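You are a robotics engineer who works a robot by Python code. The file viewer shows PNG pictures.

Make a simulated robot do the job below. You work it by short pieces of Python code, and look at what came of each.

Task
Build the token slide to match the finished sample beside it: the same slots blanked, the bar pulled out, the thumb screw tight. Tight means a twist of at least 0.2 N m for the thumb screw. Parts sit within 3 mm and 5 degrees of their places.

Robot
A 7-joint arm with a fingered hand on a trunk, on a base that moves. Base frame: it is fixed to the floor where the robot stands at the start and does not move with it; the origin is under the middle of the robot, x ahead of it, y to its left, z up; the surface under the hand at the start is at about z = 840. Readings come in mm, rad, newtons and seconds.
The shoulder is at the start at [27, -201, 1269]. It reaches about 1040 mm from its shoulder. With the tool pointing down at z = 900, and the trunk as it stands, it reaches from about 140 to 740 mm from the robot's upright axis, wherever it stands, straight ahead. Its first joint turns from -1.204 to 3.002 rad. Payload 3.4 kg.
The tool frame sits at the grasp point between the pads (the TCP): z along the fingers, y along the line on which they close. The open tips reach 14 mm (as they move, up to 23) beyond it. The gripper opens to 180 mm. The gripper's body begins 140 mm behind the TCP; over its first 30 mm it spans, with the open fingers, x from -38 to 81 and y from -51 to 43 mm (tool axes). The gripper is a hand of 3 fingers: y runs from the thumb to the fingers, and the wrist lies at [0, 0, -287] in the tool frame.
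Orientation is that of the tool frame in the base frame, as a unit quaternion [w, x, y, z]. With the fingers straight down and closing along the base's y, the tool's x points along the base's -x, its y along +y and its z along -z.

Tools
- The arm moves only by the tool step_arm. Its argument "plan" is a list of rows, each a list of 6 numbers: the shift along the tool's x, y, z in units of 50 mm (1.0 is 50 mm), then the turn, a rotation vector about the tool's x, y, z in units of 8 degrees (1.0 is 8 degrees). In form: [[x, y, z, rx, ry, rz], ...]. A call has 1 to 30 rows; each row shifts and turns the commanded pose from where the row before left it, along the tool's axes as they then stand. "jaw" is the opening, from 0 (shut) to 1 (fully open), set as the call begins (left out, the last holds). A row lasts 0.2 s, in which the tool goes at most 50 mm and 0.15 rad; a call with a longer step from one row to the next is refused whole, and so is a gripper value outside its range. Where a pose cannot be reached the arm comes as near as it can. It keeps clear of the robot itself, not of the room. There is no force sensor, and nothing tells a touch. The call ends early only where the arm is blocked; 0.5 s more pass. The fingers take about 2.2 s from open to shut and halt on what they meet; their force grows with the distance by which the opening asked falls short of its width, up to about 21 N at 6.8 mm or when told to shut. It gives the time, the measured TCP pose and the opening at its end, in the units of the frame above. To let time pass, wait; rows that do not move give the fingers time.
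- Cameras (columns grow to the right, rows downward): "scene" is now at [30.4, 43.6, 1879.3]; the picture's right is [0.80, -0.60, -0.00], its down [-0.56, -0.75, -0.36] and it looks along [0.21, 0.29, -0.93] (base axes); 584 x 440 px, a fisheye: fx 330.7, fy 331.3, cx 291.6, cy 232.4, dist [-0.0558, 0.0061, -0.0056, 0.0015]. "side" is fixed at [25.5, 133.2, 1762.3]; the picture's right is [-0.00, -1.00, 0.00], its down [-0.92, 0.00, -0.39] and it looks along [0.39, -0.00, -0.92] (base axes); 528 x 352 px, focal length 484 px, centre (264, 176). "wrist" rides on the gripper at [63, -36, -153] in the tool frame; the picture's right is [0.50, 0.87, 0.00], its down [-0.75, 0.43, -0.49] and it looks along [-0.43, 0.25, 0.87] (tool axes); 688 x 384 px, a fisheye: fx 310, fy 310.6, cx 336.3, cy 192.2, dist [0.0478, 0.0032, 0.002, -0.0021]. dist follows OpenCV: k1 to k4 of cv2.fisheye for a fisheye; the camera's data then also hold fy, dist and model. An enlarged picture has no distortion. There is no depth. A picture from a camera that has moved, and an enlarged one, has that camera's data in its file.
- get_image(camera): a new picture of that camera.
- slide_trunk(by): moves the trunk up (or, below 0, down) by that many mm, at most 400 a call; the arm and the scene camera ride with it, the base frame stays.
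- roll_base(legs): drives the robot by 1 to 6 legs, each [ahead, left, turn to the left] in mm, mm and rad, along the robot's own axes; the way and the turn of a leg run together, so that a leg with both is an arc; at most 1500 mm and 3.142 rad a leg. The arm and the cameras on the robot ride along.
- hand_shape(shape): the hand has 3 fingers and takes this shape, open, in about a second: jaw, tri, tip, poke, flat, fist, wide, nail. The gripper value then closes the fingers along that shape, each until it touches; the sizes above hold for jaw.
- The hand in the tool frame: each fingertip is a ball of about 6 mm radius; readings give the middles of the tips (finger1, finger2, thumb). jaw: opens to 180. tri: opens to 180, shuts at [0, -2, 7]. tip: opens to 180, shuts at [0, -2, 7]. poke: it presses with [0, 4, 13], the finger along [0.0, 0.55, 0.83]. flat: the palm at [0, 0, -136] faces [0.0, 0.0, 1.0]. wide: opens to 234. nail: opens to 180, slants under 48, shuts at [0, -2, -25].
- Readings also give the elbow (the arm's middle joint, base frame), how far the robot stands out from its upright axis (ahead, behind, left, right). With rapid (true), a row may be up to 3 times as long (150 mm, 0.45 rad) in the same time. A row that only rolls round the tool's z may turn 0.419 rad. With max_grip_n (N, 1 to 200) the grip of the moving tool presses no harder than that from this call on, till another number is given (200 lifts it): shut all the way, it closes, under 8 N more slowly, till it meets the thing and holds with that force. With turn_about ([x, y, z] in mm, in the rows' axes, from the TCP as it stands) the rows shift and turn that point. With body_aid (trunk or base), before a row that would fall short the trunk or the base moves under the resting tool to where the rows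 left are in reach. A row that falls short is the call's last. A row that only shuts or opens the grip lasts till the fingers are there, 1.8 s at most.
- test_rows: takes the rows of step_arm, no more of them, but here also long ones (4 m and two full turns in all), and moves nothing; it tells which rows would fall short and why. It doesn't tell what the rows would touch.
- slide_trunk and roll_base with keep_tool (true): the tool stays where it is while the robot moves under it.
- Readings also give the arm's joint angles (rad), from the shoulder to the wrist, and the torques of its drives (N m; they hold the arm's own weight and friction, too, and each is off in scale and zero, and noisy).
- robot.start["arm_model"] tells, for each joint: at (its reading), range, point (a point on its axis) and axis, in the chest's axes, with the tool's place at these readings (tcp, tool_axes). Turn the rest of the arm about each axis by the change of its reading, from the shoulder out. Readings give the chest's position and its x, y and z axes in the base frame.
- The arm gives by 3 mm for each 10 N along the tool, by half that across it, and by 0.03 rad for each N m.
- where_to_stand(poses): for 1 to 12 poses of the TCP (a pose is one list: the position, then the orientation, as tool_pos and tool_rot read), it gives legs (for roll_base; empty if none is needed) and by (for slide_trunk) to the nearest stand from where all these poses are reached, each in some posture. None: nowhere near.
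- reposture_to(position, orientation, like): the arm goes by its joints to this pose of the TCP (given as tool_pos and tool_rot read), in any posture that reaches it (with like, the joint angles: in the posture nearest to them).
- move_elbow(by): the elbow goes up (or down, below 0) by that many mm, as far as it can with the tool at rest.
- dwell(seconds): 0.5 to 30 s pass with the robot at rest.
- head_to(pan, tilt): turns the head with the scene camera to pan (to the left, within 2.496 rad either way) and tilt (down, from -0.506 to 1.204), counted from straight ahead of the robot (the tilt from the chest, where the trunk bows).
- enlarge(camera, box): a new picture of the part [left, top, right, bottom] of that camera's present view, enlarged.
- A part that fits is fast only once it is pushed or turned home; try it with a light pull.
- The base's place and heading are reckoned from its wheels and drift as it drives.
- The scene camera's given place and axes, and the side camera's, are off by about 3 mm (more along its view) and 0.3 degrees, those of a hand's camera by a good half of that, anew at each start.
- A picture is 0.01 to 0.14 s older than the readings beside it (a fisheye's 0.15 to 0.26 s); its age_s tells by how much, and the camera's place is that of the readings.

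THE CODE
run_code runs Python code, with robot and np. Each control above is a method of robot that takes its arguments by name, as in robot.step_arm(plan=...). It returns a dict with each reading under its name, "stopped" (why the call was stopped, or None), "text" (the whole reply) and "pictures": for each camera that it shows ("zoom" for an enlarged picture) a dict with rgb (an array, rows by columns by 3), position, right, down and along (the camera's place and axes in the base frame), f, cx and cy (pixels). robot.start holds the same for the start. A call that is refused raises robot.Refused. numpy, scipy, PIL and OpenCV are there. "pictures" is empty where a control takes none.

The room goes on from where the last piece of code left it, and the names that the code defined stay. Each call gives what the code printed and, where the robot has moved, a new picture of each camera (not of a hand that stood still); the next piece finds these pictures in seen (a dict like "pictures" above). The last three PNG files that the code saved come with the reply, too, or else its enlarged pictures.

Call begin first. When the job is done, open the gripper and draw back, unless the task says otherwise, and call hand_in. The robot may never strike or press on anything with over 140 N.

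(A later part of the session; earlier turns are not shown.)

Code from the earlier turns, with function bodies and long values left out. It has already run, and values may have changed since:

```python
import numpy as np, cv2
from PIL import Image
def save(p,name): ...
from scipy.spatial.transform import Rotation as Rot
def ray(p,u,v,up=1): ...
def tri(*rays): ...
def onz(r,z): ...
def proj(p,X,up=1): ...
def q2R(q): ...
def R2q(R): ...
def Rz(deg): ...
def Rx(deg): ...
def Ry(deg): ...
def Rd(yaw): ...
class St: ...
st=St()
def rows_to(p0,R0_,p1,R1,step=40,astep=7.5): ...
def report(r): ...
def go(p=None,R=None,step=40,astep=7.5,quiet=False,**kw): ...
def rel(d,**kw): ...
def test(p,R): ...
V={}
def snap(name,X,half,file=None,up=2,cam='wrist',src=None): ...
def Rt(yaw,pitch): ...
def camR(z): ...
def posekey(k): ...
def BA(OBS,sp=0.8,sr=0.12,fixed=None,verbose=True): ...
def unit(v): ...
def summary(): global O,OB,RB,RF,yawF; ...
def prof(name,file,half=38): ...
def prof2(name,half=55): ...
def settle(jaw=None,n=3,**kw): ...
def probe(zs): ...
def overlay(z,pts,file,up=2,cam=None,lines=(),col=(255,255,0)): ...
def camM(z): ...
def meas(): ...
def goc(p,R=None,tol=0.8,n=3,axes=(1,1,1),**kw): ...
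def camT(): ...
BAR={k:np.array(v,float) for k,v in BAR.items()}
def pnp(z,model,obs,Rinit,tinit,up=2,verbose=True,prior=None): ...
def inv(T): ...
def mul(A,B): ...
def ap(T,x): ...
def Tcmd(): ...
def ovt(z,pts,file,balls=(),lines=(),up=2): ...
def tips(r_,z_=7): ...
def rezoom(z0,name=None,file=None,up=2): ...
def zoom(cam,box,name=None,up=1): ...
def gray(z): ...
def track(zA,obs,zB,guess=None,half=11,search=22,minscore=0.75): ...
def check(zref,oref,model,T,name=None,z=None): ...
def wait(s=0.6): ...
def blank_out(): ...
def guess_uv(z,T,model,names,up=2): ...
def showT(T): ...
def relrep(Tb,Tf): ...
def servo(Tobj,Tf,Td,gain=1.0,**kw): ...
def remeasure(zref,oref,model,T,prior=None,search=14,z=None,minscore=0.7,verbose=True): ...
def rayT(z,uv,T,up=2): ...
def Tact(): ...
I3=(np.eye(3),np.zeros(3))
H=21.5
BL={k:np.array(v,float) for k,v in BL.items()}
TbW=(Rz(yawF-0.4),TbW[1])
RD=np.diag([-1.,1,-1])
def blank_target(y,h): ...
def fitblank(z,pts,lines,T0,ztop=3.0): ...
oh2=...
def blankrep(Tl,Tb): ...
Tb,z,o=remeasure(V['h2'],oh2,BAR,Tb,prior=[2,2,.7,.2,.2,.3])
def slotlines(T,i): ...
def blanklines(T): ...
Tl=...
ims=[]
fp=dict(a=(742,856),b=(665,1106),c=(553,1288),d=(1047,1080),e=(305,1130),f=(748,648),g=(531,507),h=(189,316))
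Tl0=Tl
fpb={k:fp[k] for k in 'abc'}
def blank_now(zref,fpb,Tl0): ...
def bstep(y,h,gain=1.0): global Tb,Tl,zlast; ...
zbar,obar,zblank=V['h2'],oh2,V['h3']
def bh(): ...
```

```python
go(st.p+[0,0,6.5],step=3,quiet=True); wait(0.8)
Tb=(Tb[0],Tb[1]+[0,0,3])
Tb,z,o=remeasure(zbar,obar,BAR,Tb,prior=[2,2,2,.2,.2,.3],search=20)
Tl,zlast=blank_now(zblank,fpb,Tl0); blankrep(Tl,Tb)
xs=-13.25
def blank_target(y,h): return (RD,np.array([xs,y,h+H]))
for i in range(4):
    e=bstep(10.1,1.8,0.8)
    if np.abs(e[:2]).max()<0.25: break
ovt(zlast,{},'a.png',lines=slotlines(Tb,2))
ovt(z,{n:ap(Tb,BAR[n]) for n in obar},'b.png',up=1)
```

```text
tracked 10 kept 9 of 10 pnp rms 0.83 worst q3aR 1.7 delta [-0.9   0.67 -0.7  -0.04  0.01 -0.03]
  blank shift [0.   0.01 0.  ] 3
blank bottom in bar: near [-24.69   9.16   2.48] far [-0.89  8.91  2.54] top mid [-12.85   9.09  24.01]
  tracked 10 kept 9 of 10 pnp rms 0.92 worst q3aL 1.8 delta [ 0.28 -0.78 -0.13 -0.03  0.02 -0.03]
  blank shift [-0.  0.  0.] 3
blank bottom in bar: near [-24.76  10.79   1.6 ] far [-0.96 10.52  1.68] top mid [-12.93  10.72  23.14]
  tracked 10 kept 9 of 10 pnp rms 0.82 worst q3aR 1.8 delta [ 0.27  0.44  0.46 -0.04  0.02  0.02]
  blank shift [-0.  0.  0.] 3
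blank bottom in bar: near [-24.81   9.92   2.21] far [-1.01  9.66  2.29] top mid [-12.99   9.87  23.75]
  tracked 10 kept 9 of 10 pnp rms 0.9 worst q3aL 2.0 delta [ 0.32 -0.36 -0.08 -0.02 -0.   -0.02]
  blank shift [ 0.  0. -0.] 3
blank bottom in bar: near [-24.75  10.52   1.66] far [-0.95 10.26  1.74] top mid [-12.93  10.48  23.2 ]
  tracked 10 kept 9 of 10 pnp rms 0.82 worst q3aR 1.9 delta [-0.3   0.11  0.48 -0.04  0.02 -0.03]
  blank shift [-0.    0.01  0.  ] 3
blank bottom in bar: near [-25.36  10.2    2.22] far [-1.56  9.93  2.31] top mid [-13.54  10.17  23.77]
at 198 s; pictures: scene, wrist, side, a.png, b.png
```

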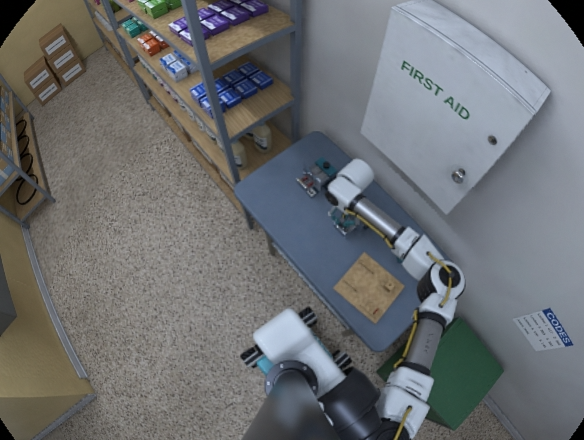

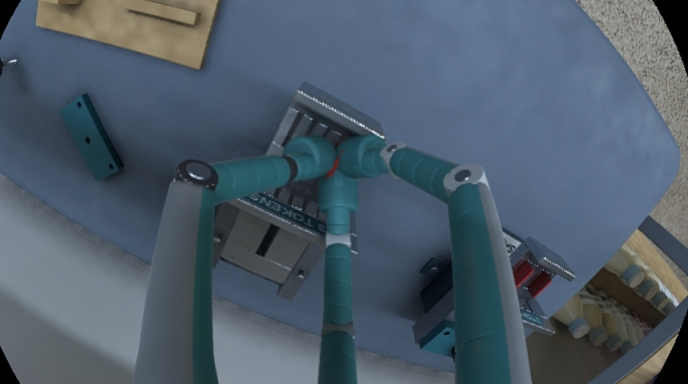

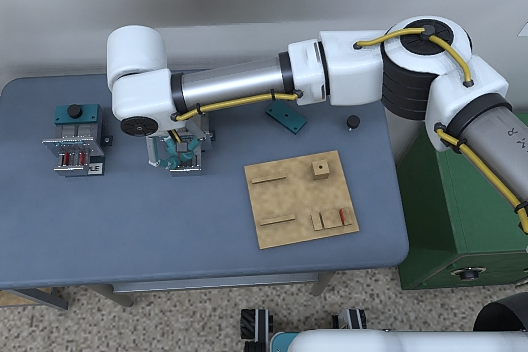

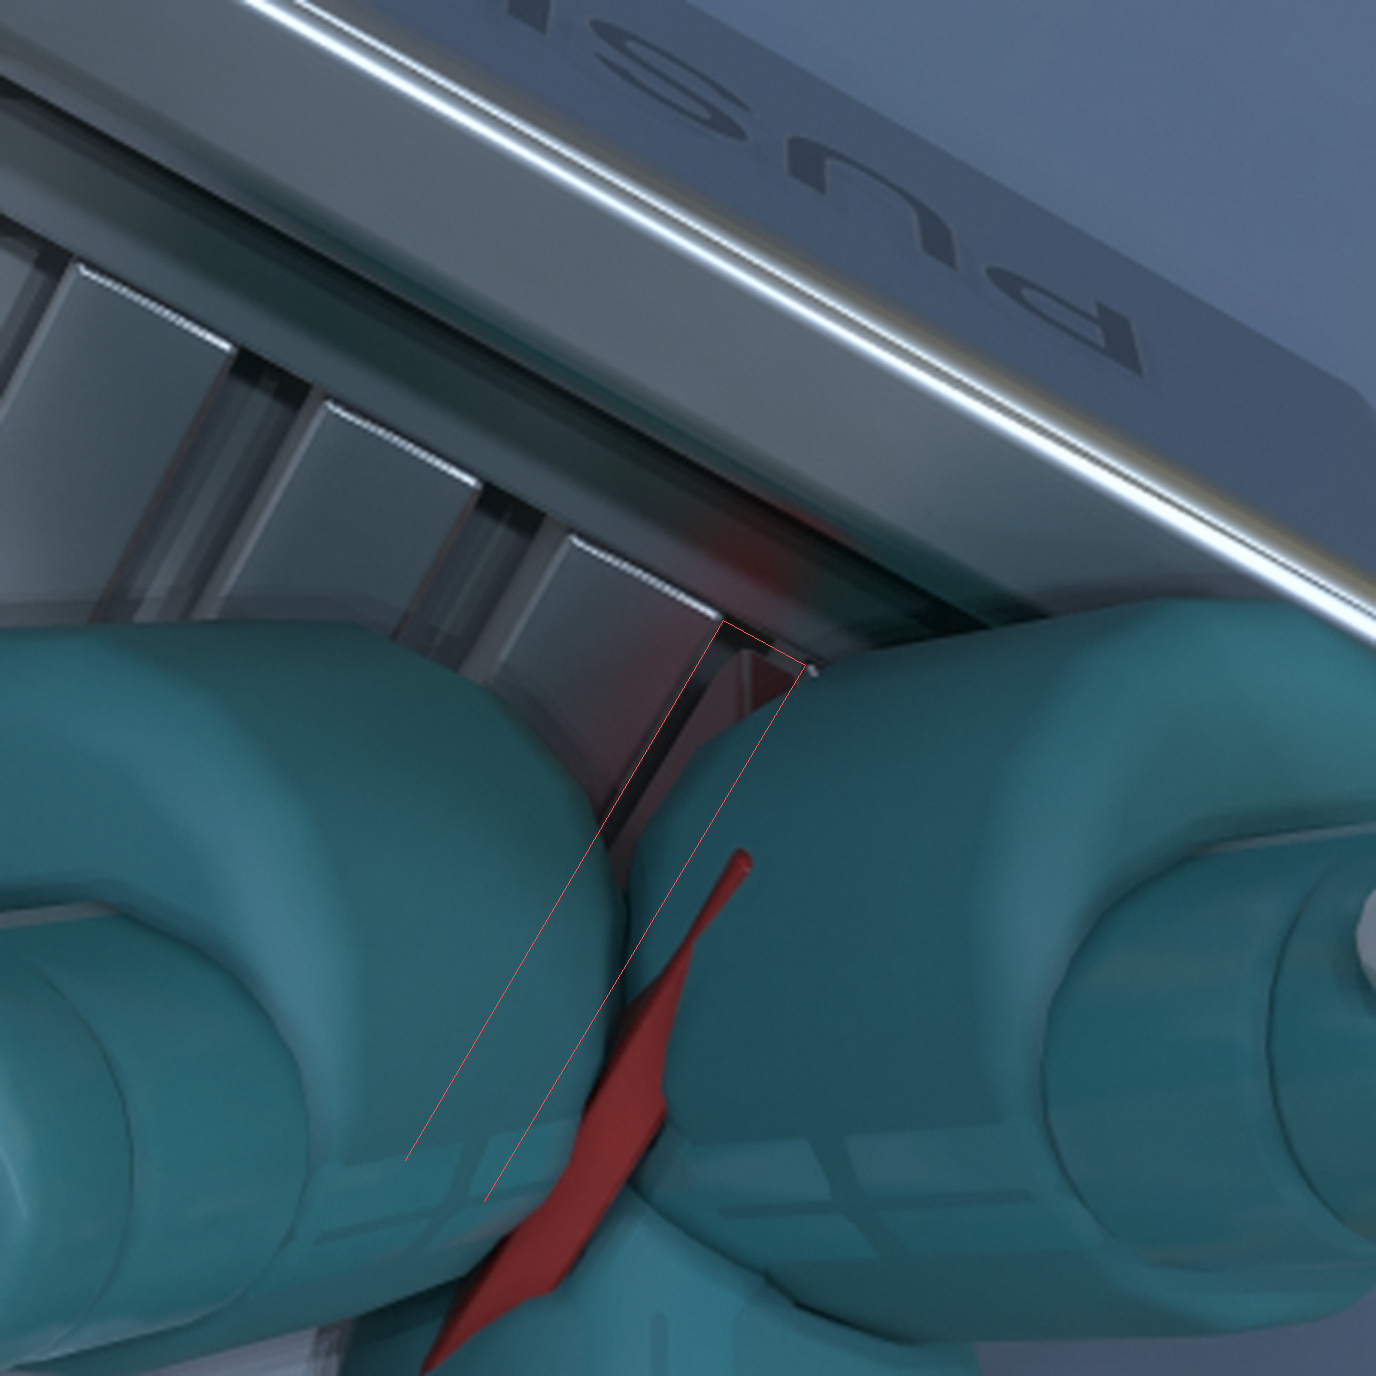

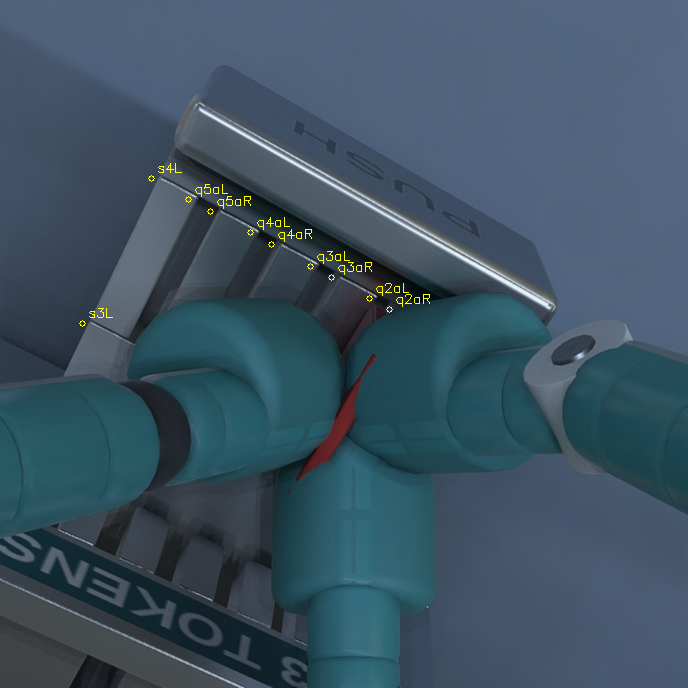

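```python
for i in range(7):
    h0=bh(); ht=max(h0-1.8,-8.2); e=bstep(10.1,ht,0.4)
    print('   step',round(ht-h0,2),'got',round(bh()-h0,2))
    if bh()-ht>1.3 or ht<=-8.2: break
ovt(zlast,{},'a.png',lines=slotlines(Tb,2))
```

```text
tracked 10 kept 9 of 10 pnp rms 0.94 worst q3aR 2.6 delta [-0.01 -0.6   0.37 -0.01  0.01 -0.03]
  blank shift [0. 0. 0.] 3
blank bottom in bar: near [-25.27  10.79   0.76] far [-1.48 10.51  0.86] top mid [-13.46  10.75  22.31]
   step -1.8 got -1.45
  tracked 10 kept 10 of 10 pnp rms 1.25 worst q2aR 3.1 delta [ 0.37  0.57  0.33  0.02 -0.02 -0.04]
  blank shift [-0.01  0.01  0.  ] 3
blank bottom in bar: near [-24.84   9.98  -0.69] far [-1.04  9.68 -0.61] top mid [-13.02   9.93  20.85]
   step -1.8 got -1.46
  tracked 9 kept 8 of 10 pnp rms 0.71 worst q2aL 1.3 delta [-0.11 -0.2   2.39  0.01  0.    0.06]
  blank shift [-0.01  0.03  0.  ] 3
blank bottom in bar: near [-25.09  10.35  -0.1 ] far [-1.29 10.07 -0.01] top mid [-13.27  10.3   21.44]
   step -1.8 got 0.59
at 201 s; pictures: scene, wrist, side, a.png
```

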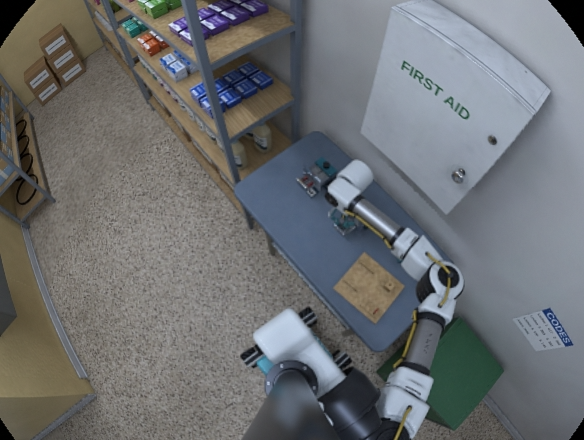

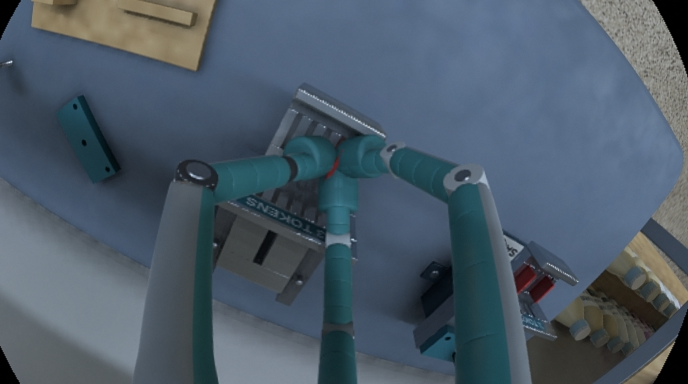

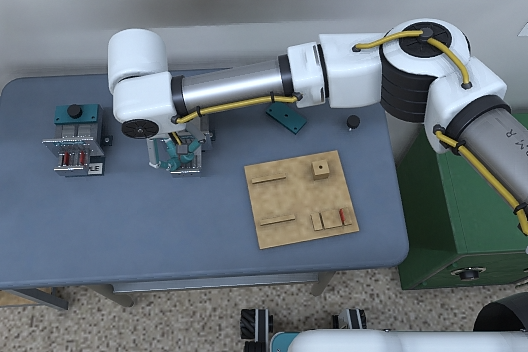

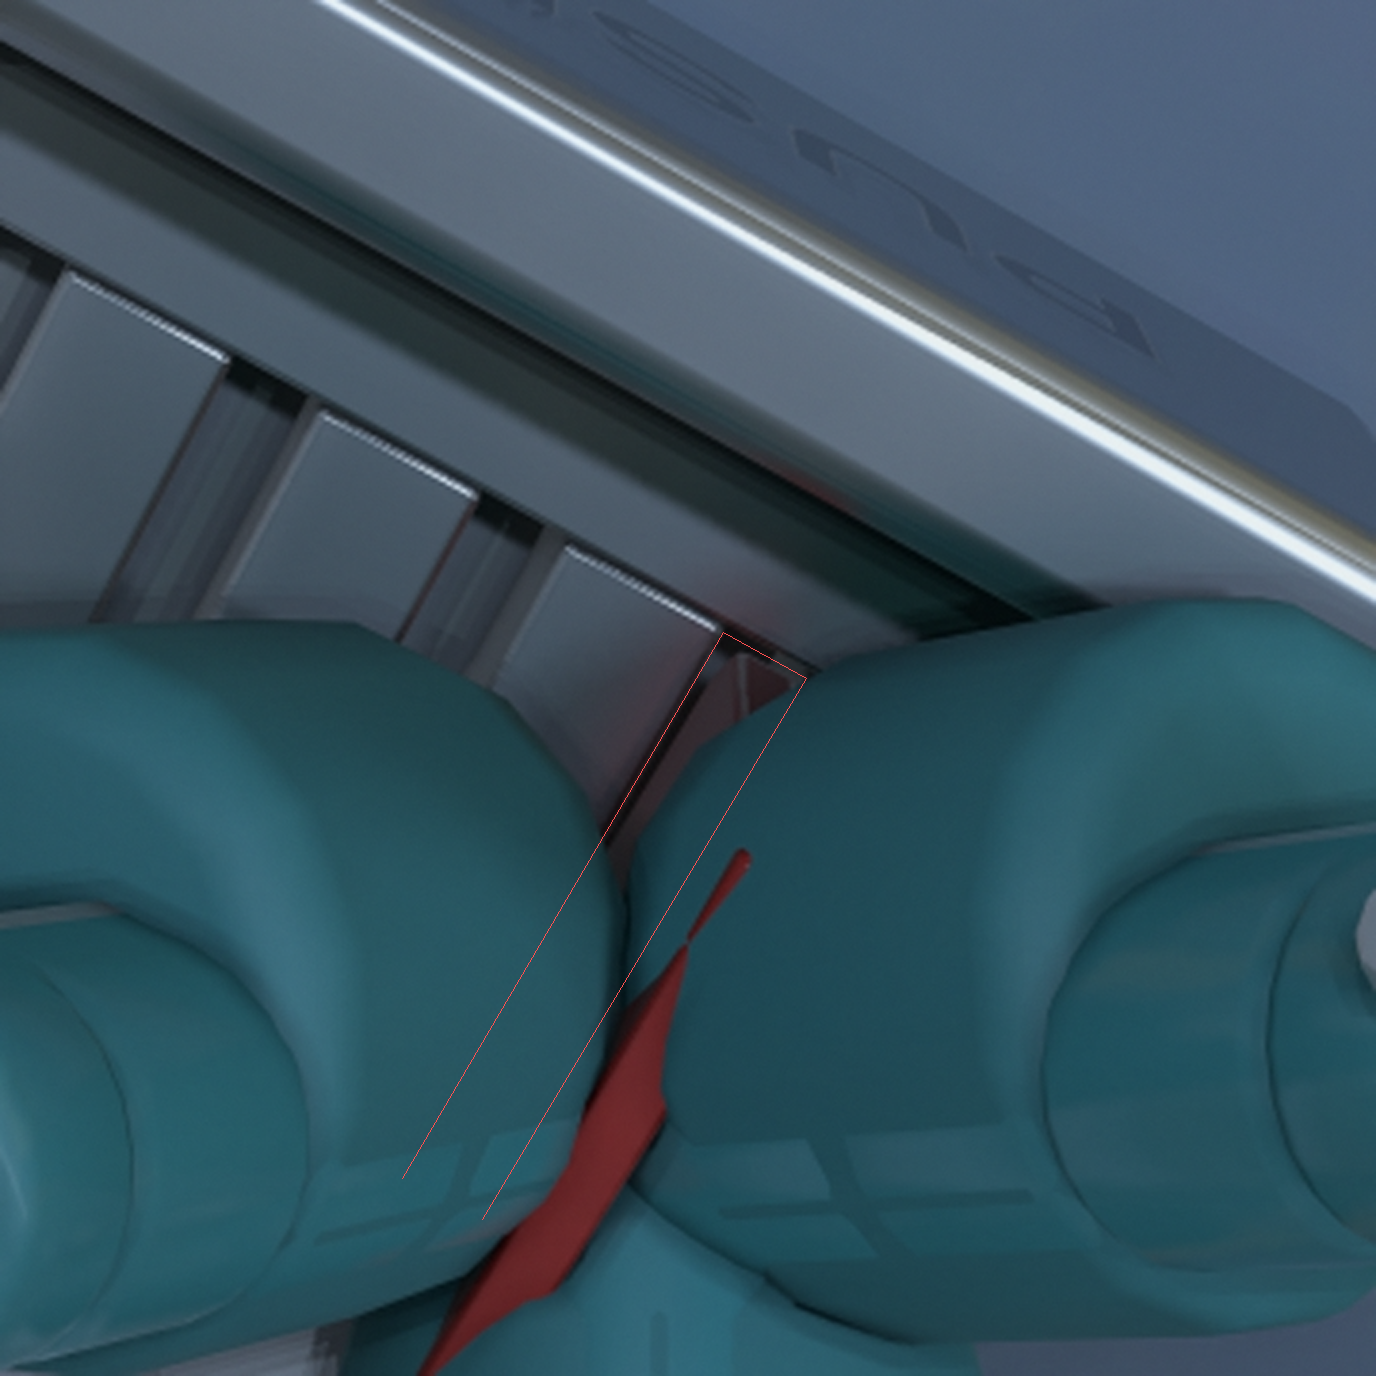

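```python
snap('t2',st.p+[0,0,-20],29,'a.png',cam='side')
zoom('wrist',[220,60,400,300],'b.png',1)
go(st.p+[0,0,12],step=3,quiet=True); wait(0.8)
snap('t2',st.p+[0,0,-20],29,'c.png',cam='side')
```

```text
at 203 s; pictures: scene, wrist, side, a.png, b.png, c.png
```

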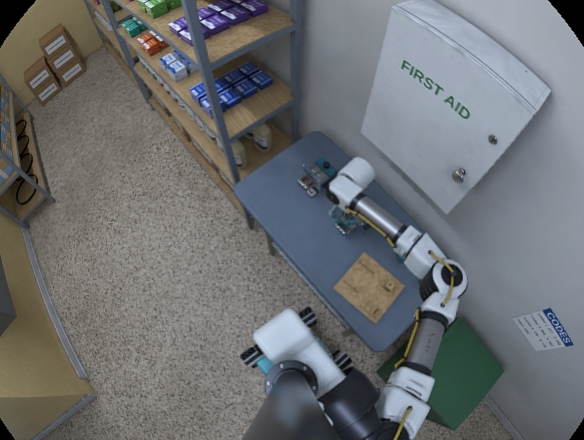

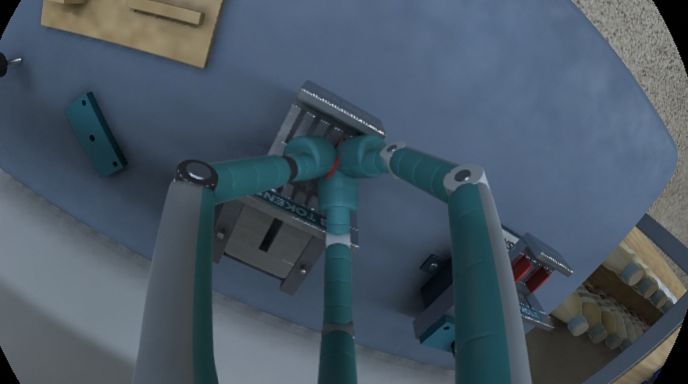

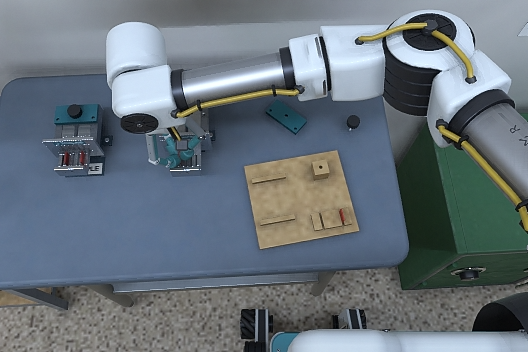

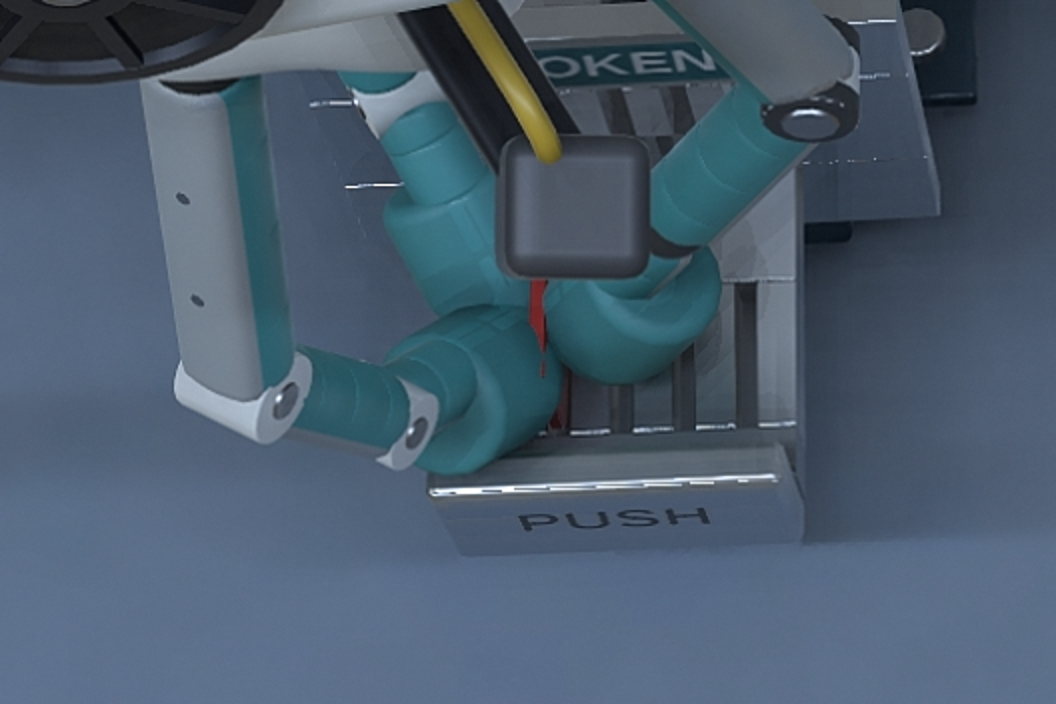

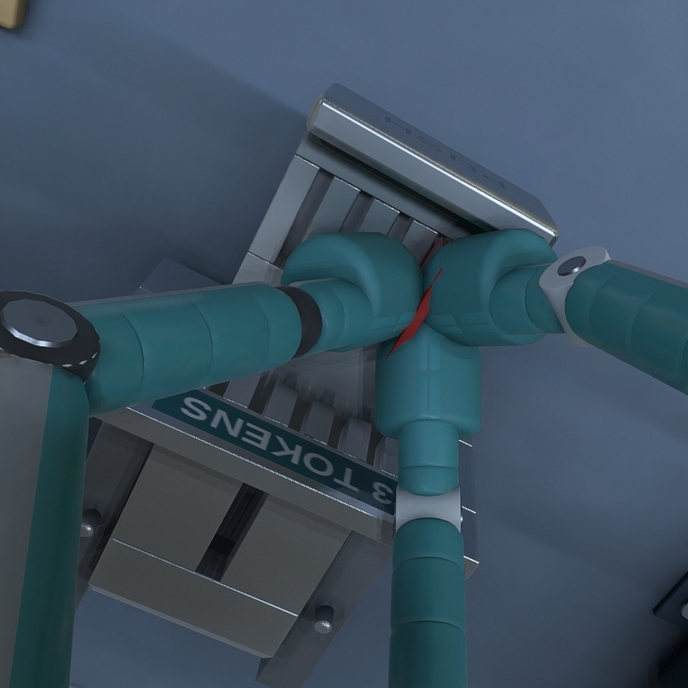

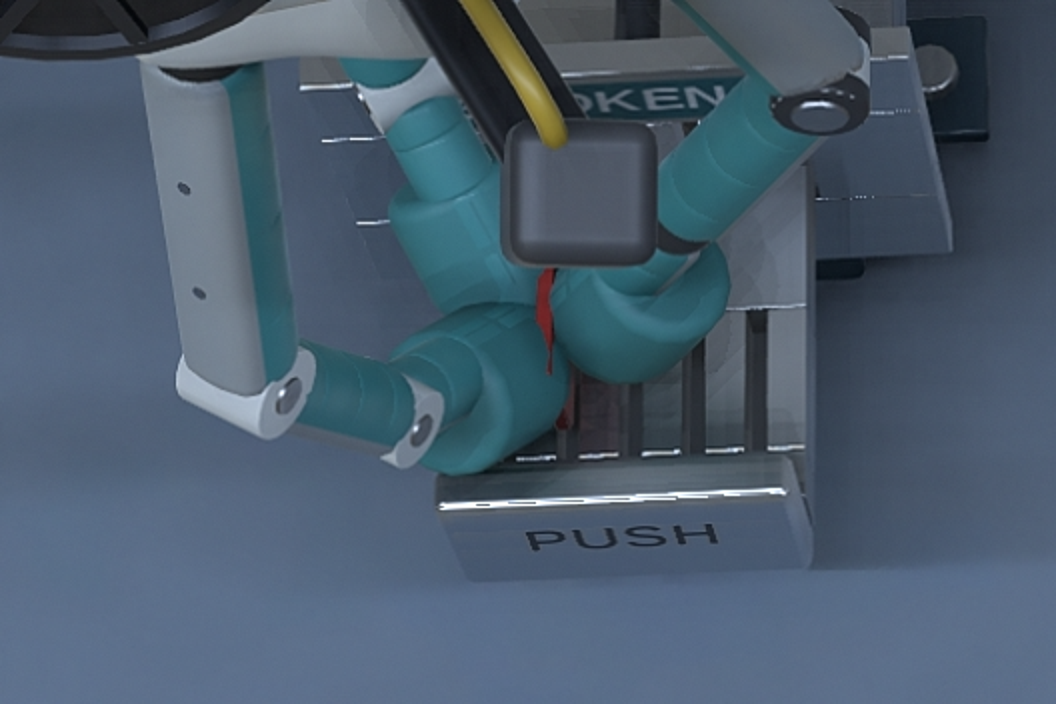

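```python
Rins=st.R.copy(); pins=st.p.copy()
go(st.p+[-10,0,50],step=12,quiet=True)
go([370,240,1040],step=20,quiet=True)
pp=np.array([350,230,1090.]); vd=unit(pp-np.array([25.5,133.2,1762.3]))
zz_=unit(np.array([0,1,-0.25])); zz_=unit(zz_-vd*(zz_@vd))
opts=[np.c_[np.cross(s*vd,zz_),s*vd,zz_] for s in (1,-1)]
angs=[np.degrees(np.linalg.norm(Rot.from_matrix(st.R.T@R_).as_rotvec())) for R_ in opts]; print(angs)
Rp=opts[int(np.argmin(angs))]; print(test(pp,Rp))
r=go(pp,Rp,step=20,astep=4); wait(); print(r['joint angles'],r['elbow'])
z=snap('bl1',st.p+st.R[:,2]*15,15,'a.png',cam='side')
rezoom(V['h3'],'h4','b.png',1)
```

```text
[np.float64(157.15309067016904), np.float64(99.72226492978827)]
every row is in reach
fingertips at the last pose, as now bent (base frame): [[345.0, 234.0, 1091.0], [352.0, 234.0, 1094.0], [353.0, 236.0, 1084.0]]
t 212.5 cmd [ 350.  230. 1090.] meas-cmd [ 1.4 -2.7 -1.3] rot err deg [-0.15  0.25 -0.15] w 2.1 stop None
[1.318, 0.503, -2.182, 2.021, 1.025, 0.578, -0.499] [356.0, -364.7, 1266.6]
at 213 s; pictures: scene, wrist, side, a.png, b.png
```

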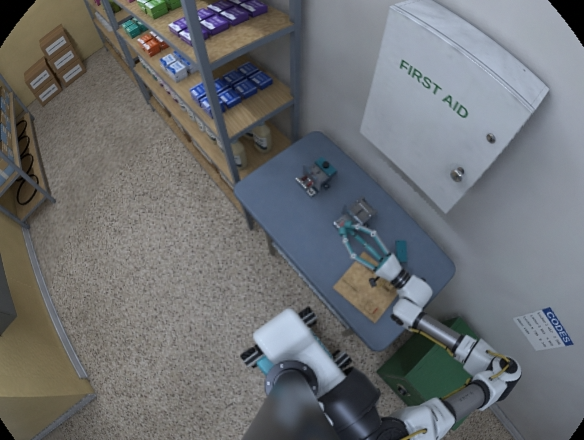

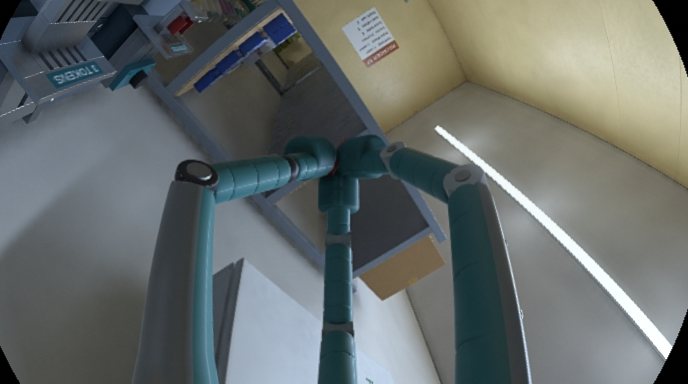

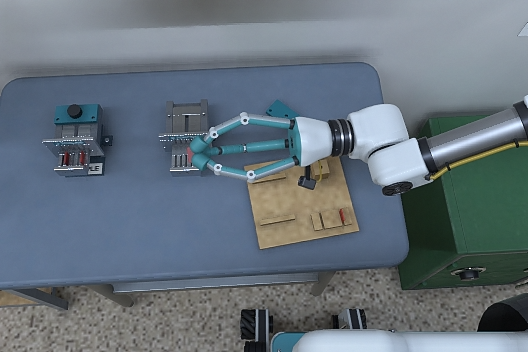

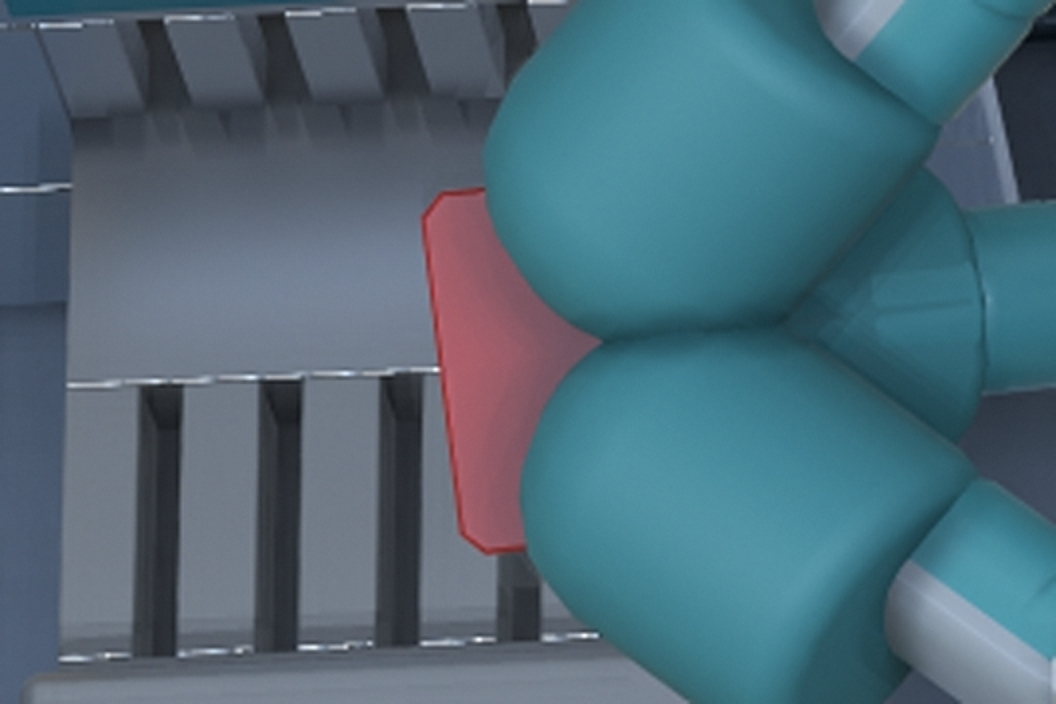

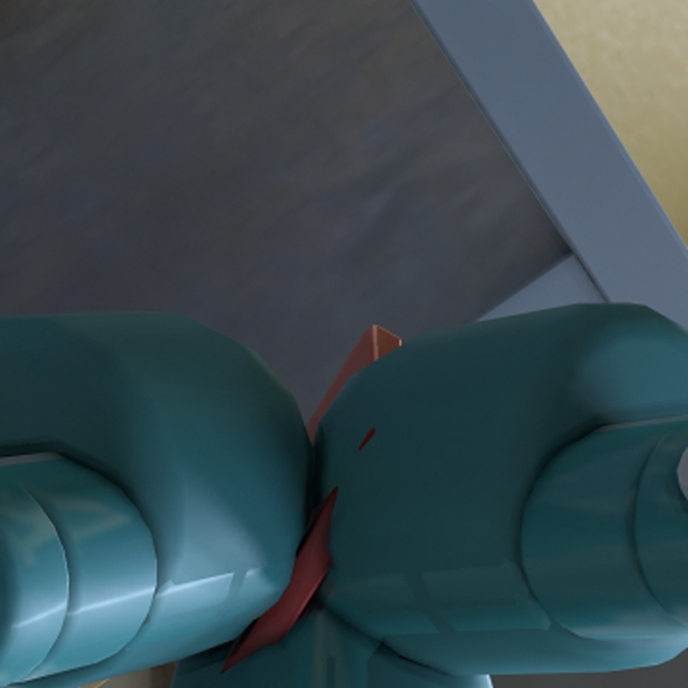

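```python
go([370,240,1040],Rins,step=20,astep=4,quiet=True)
go(pins+[-5,0,40],step=20,quiet=True); go(pins,step=8,quiet=True); wait(0.8)
BL.update({k:np.array(v,float) for k,v in dict(tn=(12.05,-1.2,0),tf=(-12.05,-1.2,0),tn2=(12.05,1.2,0),tf2=(-12.05,1.2,0),bn=(12.05,-1.2,20),bn2=(12.05,1.2,20),en=(10.5,-1.2,21.5),ef=(-10.5,-1.2,21.5),en2=(10.5,1.2,21.5),ef2=(-10.5,1.2,21.5)).items()})
def fit2(z,tn,bn,top,top2,bot,T0): return fitblank(z,dict(tn=tn,bn=bn),[(('tn','tf'),top),(('tn2','tf2'),top2),(('en','ef'),bot)],T0)
T1=fit2(V['h1'],(780,573),(790,370),[(474,1086)],[(713,830),(598,1018)],[(653,580),(768,392)],Tl0); showT(T1); print(ap(T1,[0,0,H]))
T1=fit2(V['h3'],(741,848),(748,645),[(424,1371)],[(665,1106),(553,1288)],[(606,850),(712,678)],Tl0); showT(T1); print(ap(T1,[0,0,H]))
Tb=mul(inv(Tact()),TbW); Tb=(Tb[0],Tb[1]+[0.5,1,0])
Tb,z,o=remeasure(zbar,obar,BAR,Tb,prior=[2,2,1,.2,.2,.3],search=22)
ovt(z,{n:ap(Tb,BAR[n]) for n in obar},'b.png',lines=sum([slotlines(Tb,i) for i in (3,4,5)],[]))
V['h5']=zoom('wrist',[310,118,370,178],'a.png',2)
```

```text
res [ 2.05  1.18 -1.8  -1.    0.44 -1.55 -1.25  2.94 -0.9  -0.26 -0.54  0.33 -0.39]
obj in tool: t [ 1.05 -2.72  2.95] euler [-0.98  0.81 -1.35]
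[ 1.37 -2.22 24.44]
res [ 0.99  0.54 -4.66 -2.73 -2.52  1.46  0.24  3.7   1.39  0.15 -0.46  0.28 -0.23]
obj in tool: t [ 0.86 -1.65  3.03] euler [-0.57  0.68 -1.16]
[ 1.13 -1.22 24.52]
  tracked 10 kept 10 of 10 pnp rms 0.95 worst q2aR 2.0 delta [-0.01  0.14 -0.2  -0.04  0.02  0.28]
at 224 s; pictures: scene, wrist, side, b.png, a.png
```

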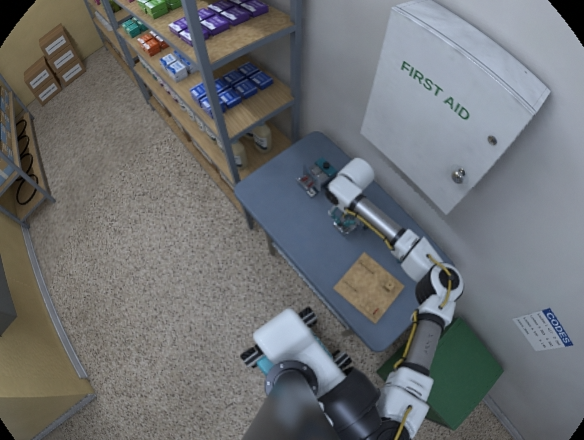

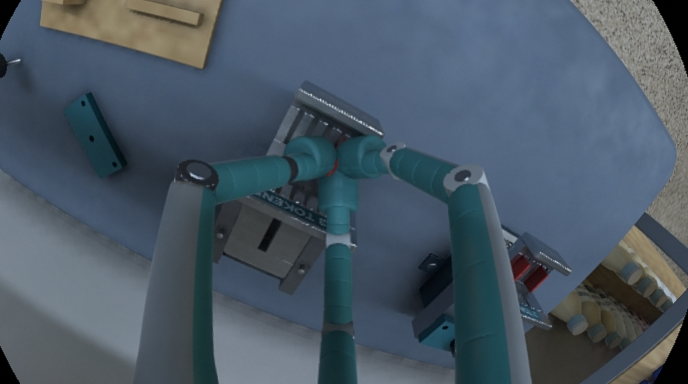

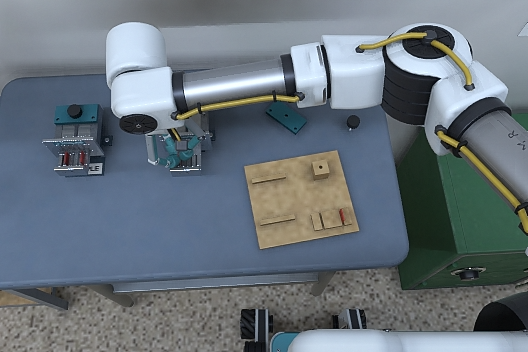

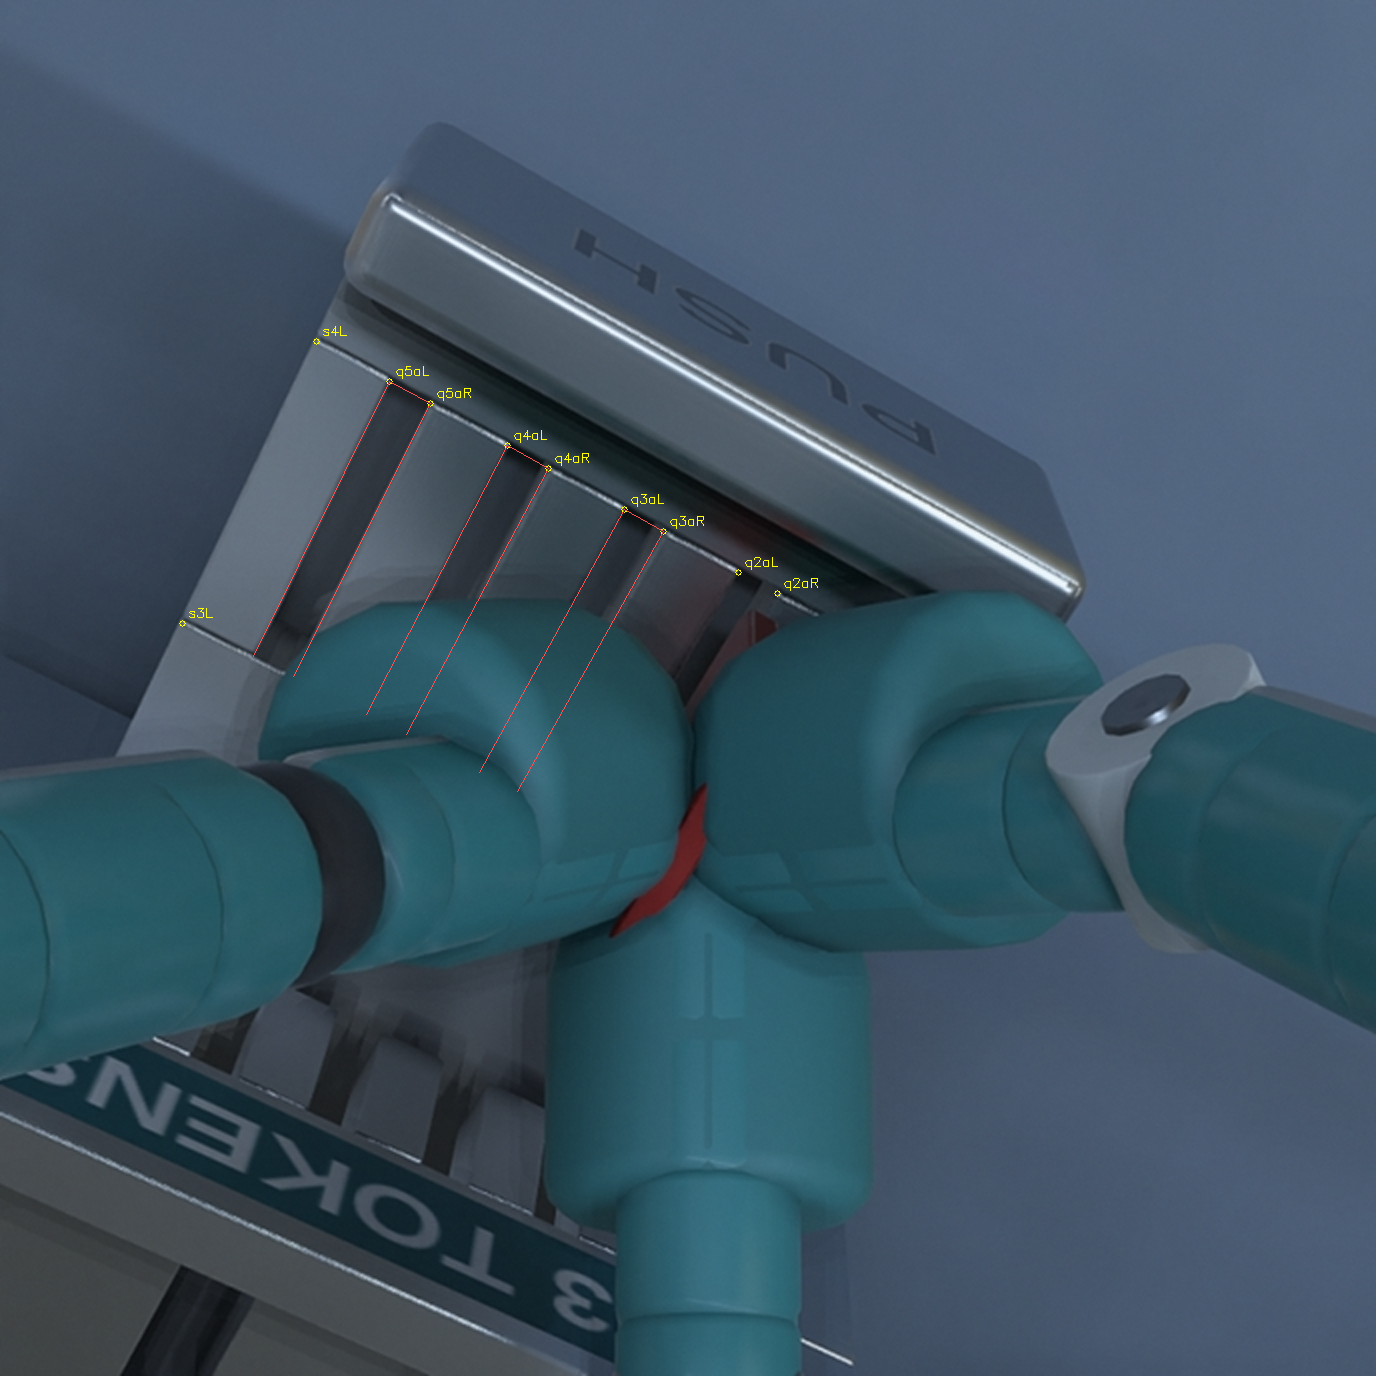

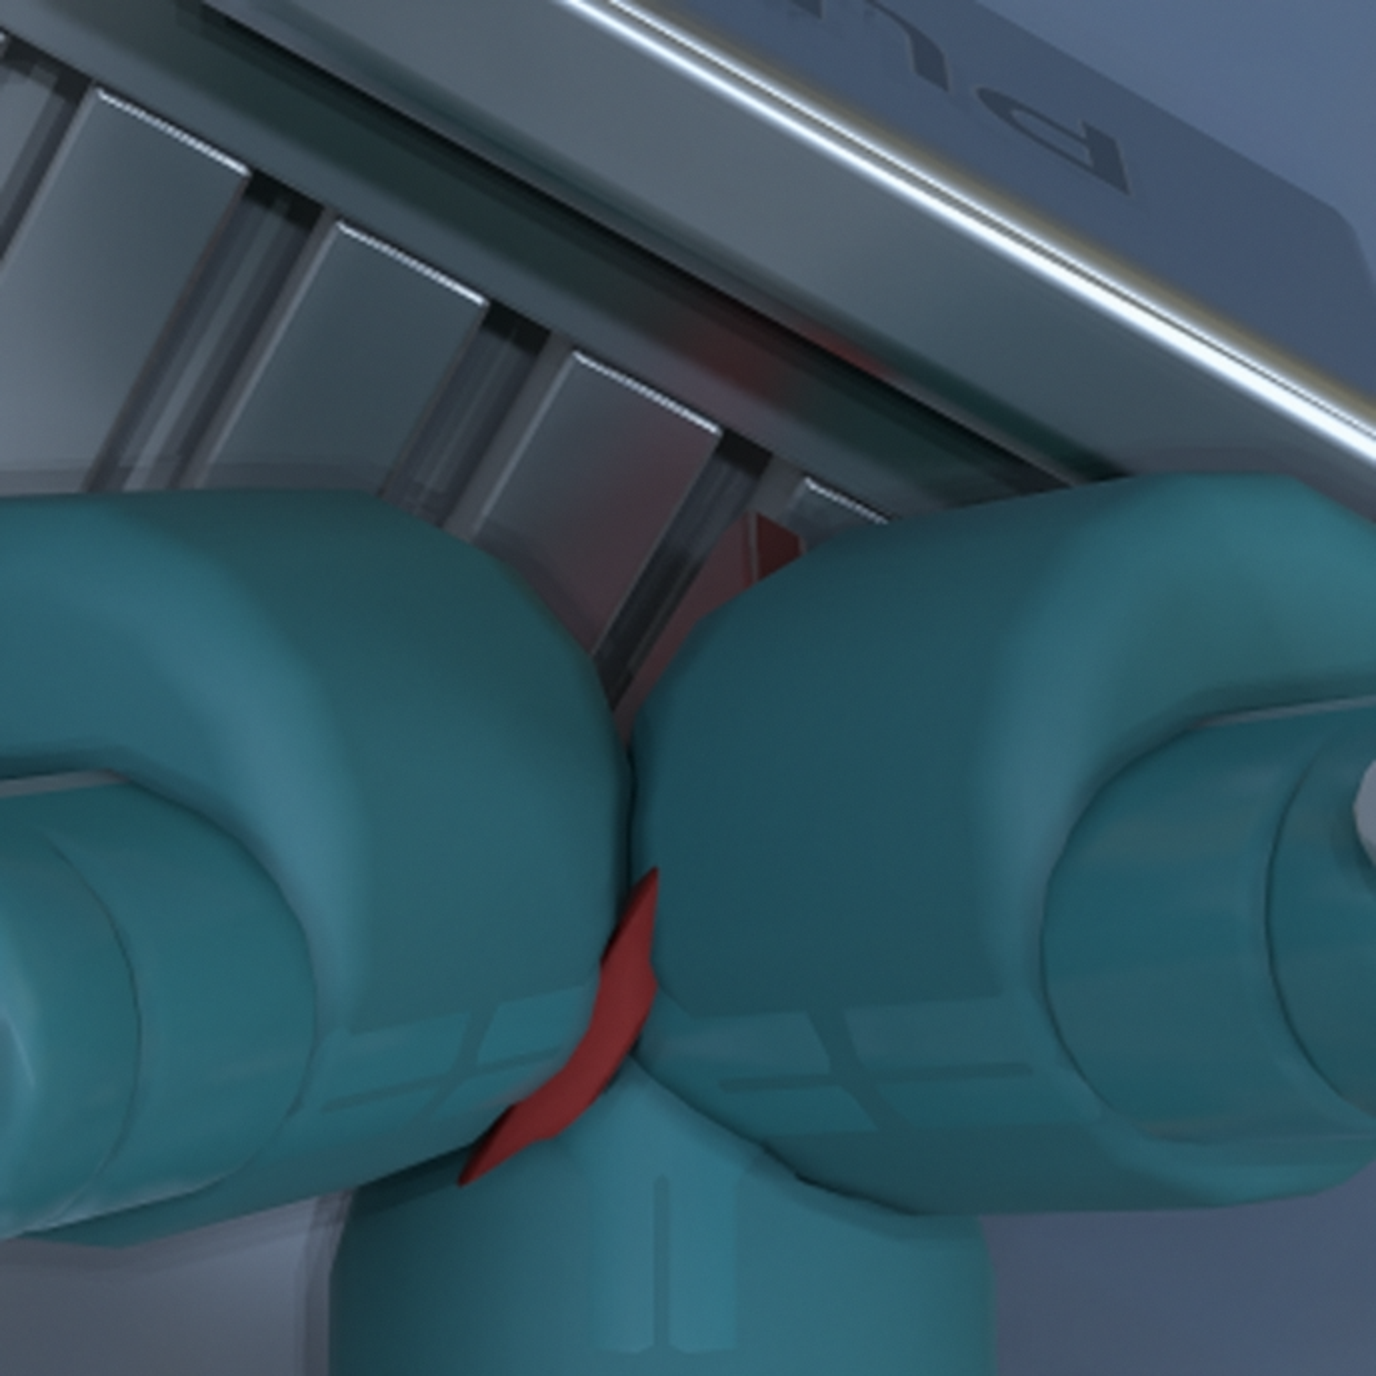

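```python
Tl=fitblank(V['h5'],dict(bn=(752,512),bn2=(803,541)),[(('tn','tf'),[(657,868),(459,1185)]),(('en','ef'),[(615,712),(720,540)])],T1,ztop=3.7); showT(Tl); Tl0=Tl
zblank=V['h5']; fpb=dict(d=(1045,950),e=(305,1000),f=(800,1178))
def blankrep(Tl,Tb):
    T=mul(inv(Tb),Tl); print('blank bottom in bar: near',ap(T,[12,0,H]),'far',ap(T,[-12,0,H]),'top mid',T[1])
blankrep(Tl,Tb)
xs=-12.7
Tb=servo(Tl,Tb,blank_target(10.1,2.5),step=3); wait(0.7)
Tb,z,o=remeasure(zbar,obar,BAR,Tb,prior=[2,2,.7,.2,.2,.3],search=18); blankrep(Tl,Tb)
e=bstep(10.1,1.2,0.8)
e=bstep(10.1,-1.8,0.7)
ovt(zlast,{},'a.png',lines=slotlines(Tb,2))
```

```text
res [-3.48 -2.03  2.22  1.28  0.58 -0.44  0.33  1.01  0.2  -0.26 -0.66  0.18]
obj in tool: t [ 1.28 -1.22  3.74] euler [ 0.45 -1.64 -0.67]
blank bottom in bar: near [-25.71  10.27   8.54] far [-1.72  9.71  9.05] top mid [-14.17  10.31  30.29]
  tracked 10 kept 9 of 10 pnp rms 1.45 worst q4aR 3.0 delta [ 0.09  0.39 -0.41 -0.07  0.02  0.16]
blank bottom in bar: near [-24.68   9.7    2.07] far [-0.68  9.77  2.08] top mid [-12.69   9.76  23.57]
  tracked 10 kept 9 of 10 pnp rms 1.42 worst q4aR 2.9 delta [ 0.24 -0.34 -0.13 -0.05  0.02  0.04]
  blank shift [0. 0. 0.] 3
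blank bottom in bar: near [-24.49  10.33   1.04] far [-0.49 10.42  1.05] top mid [-12.5   10.42  22.55]
  tracked 9 kept 9 of 10 pnp rms 1.61 worst q3aR 4.3 delta [-0.25  0.02 -0.03 -0.03  0.01 -0.04]
  blank shift [-0.    0.01  0.  ] 3
blank bottom in bar: near [-24.9   10.11  -1.85] far [-0.9  10.18 -1.83] top mid [-12.91  10.2   19.66]
at 227 s; pictures: scene, wrist, side, a.png
```

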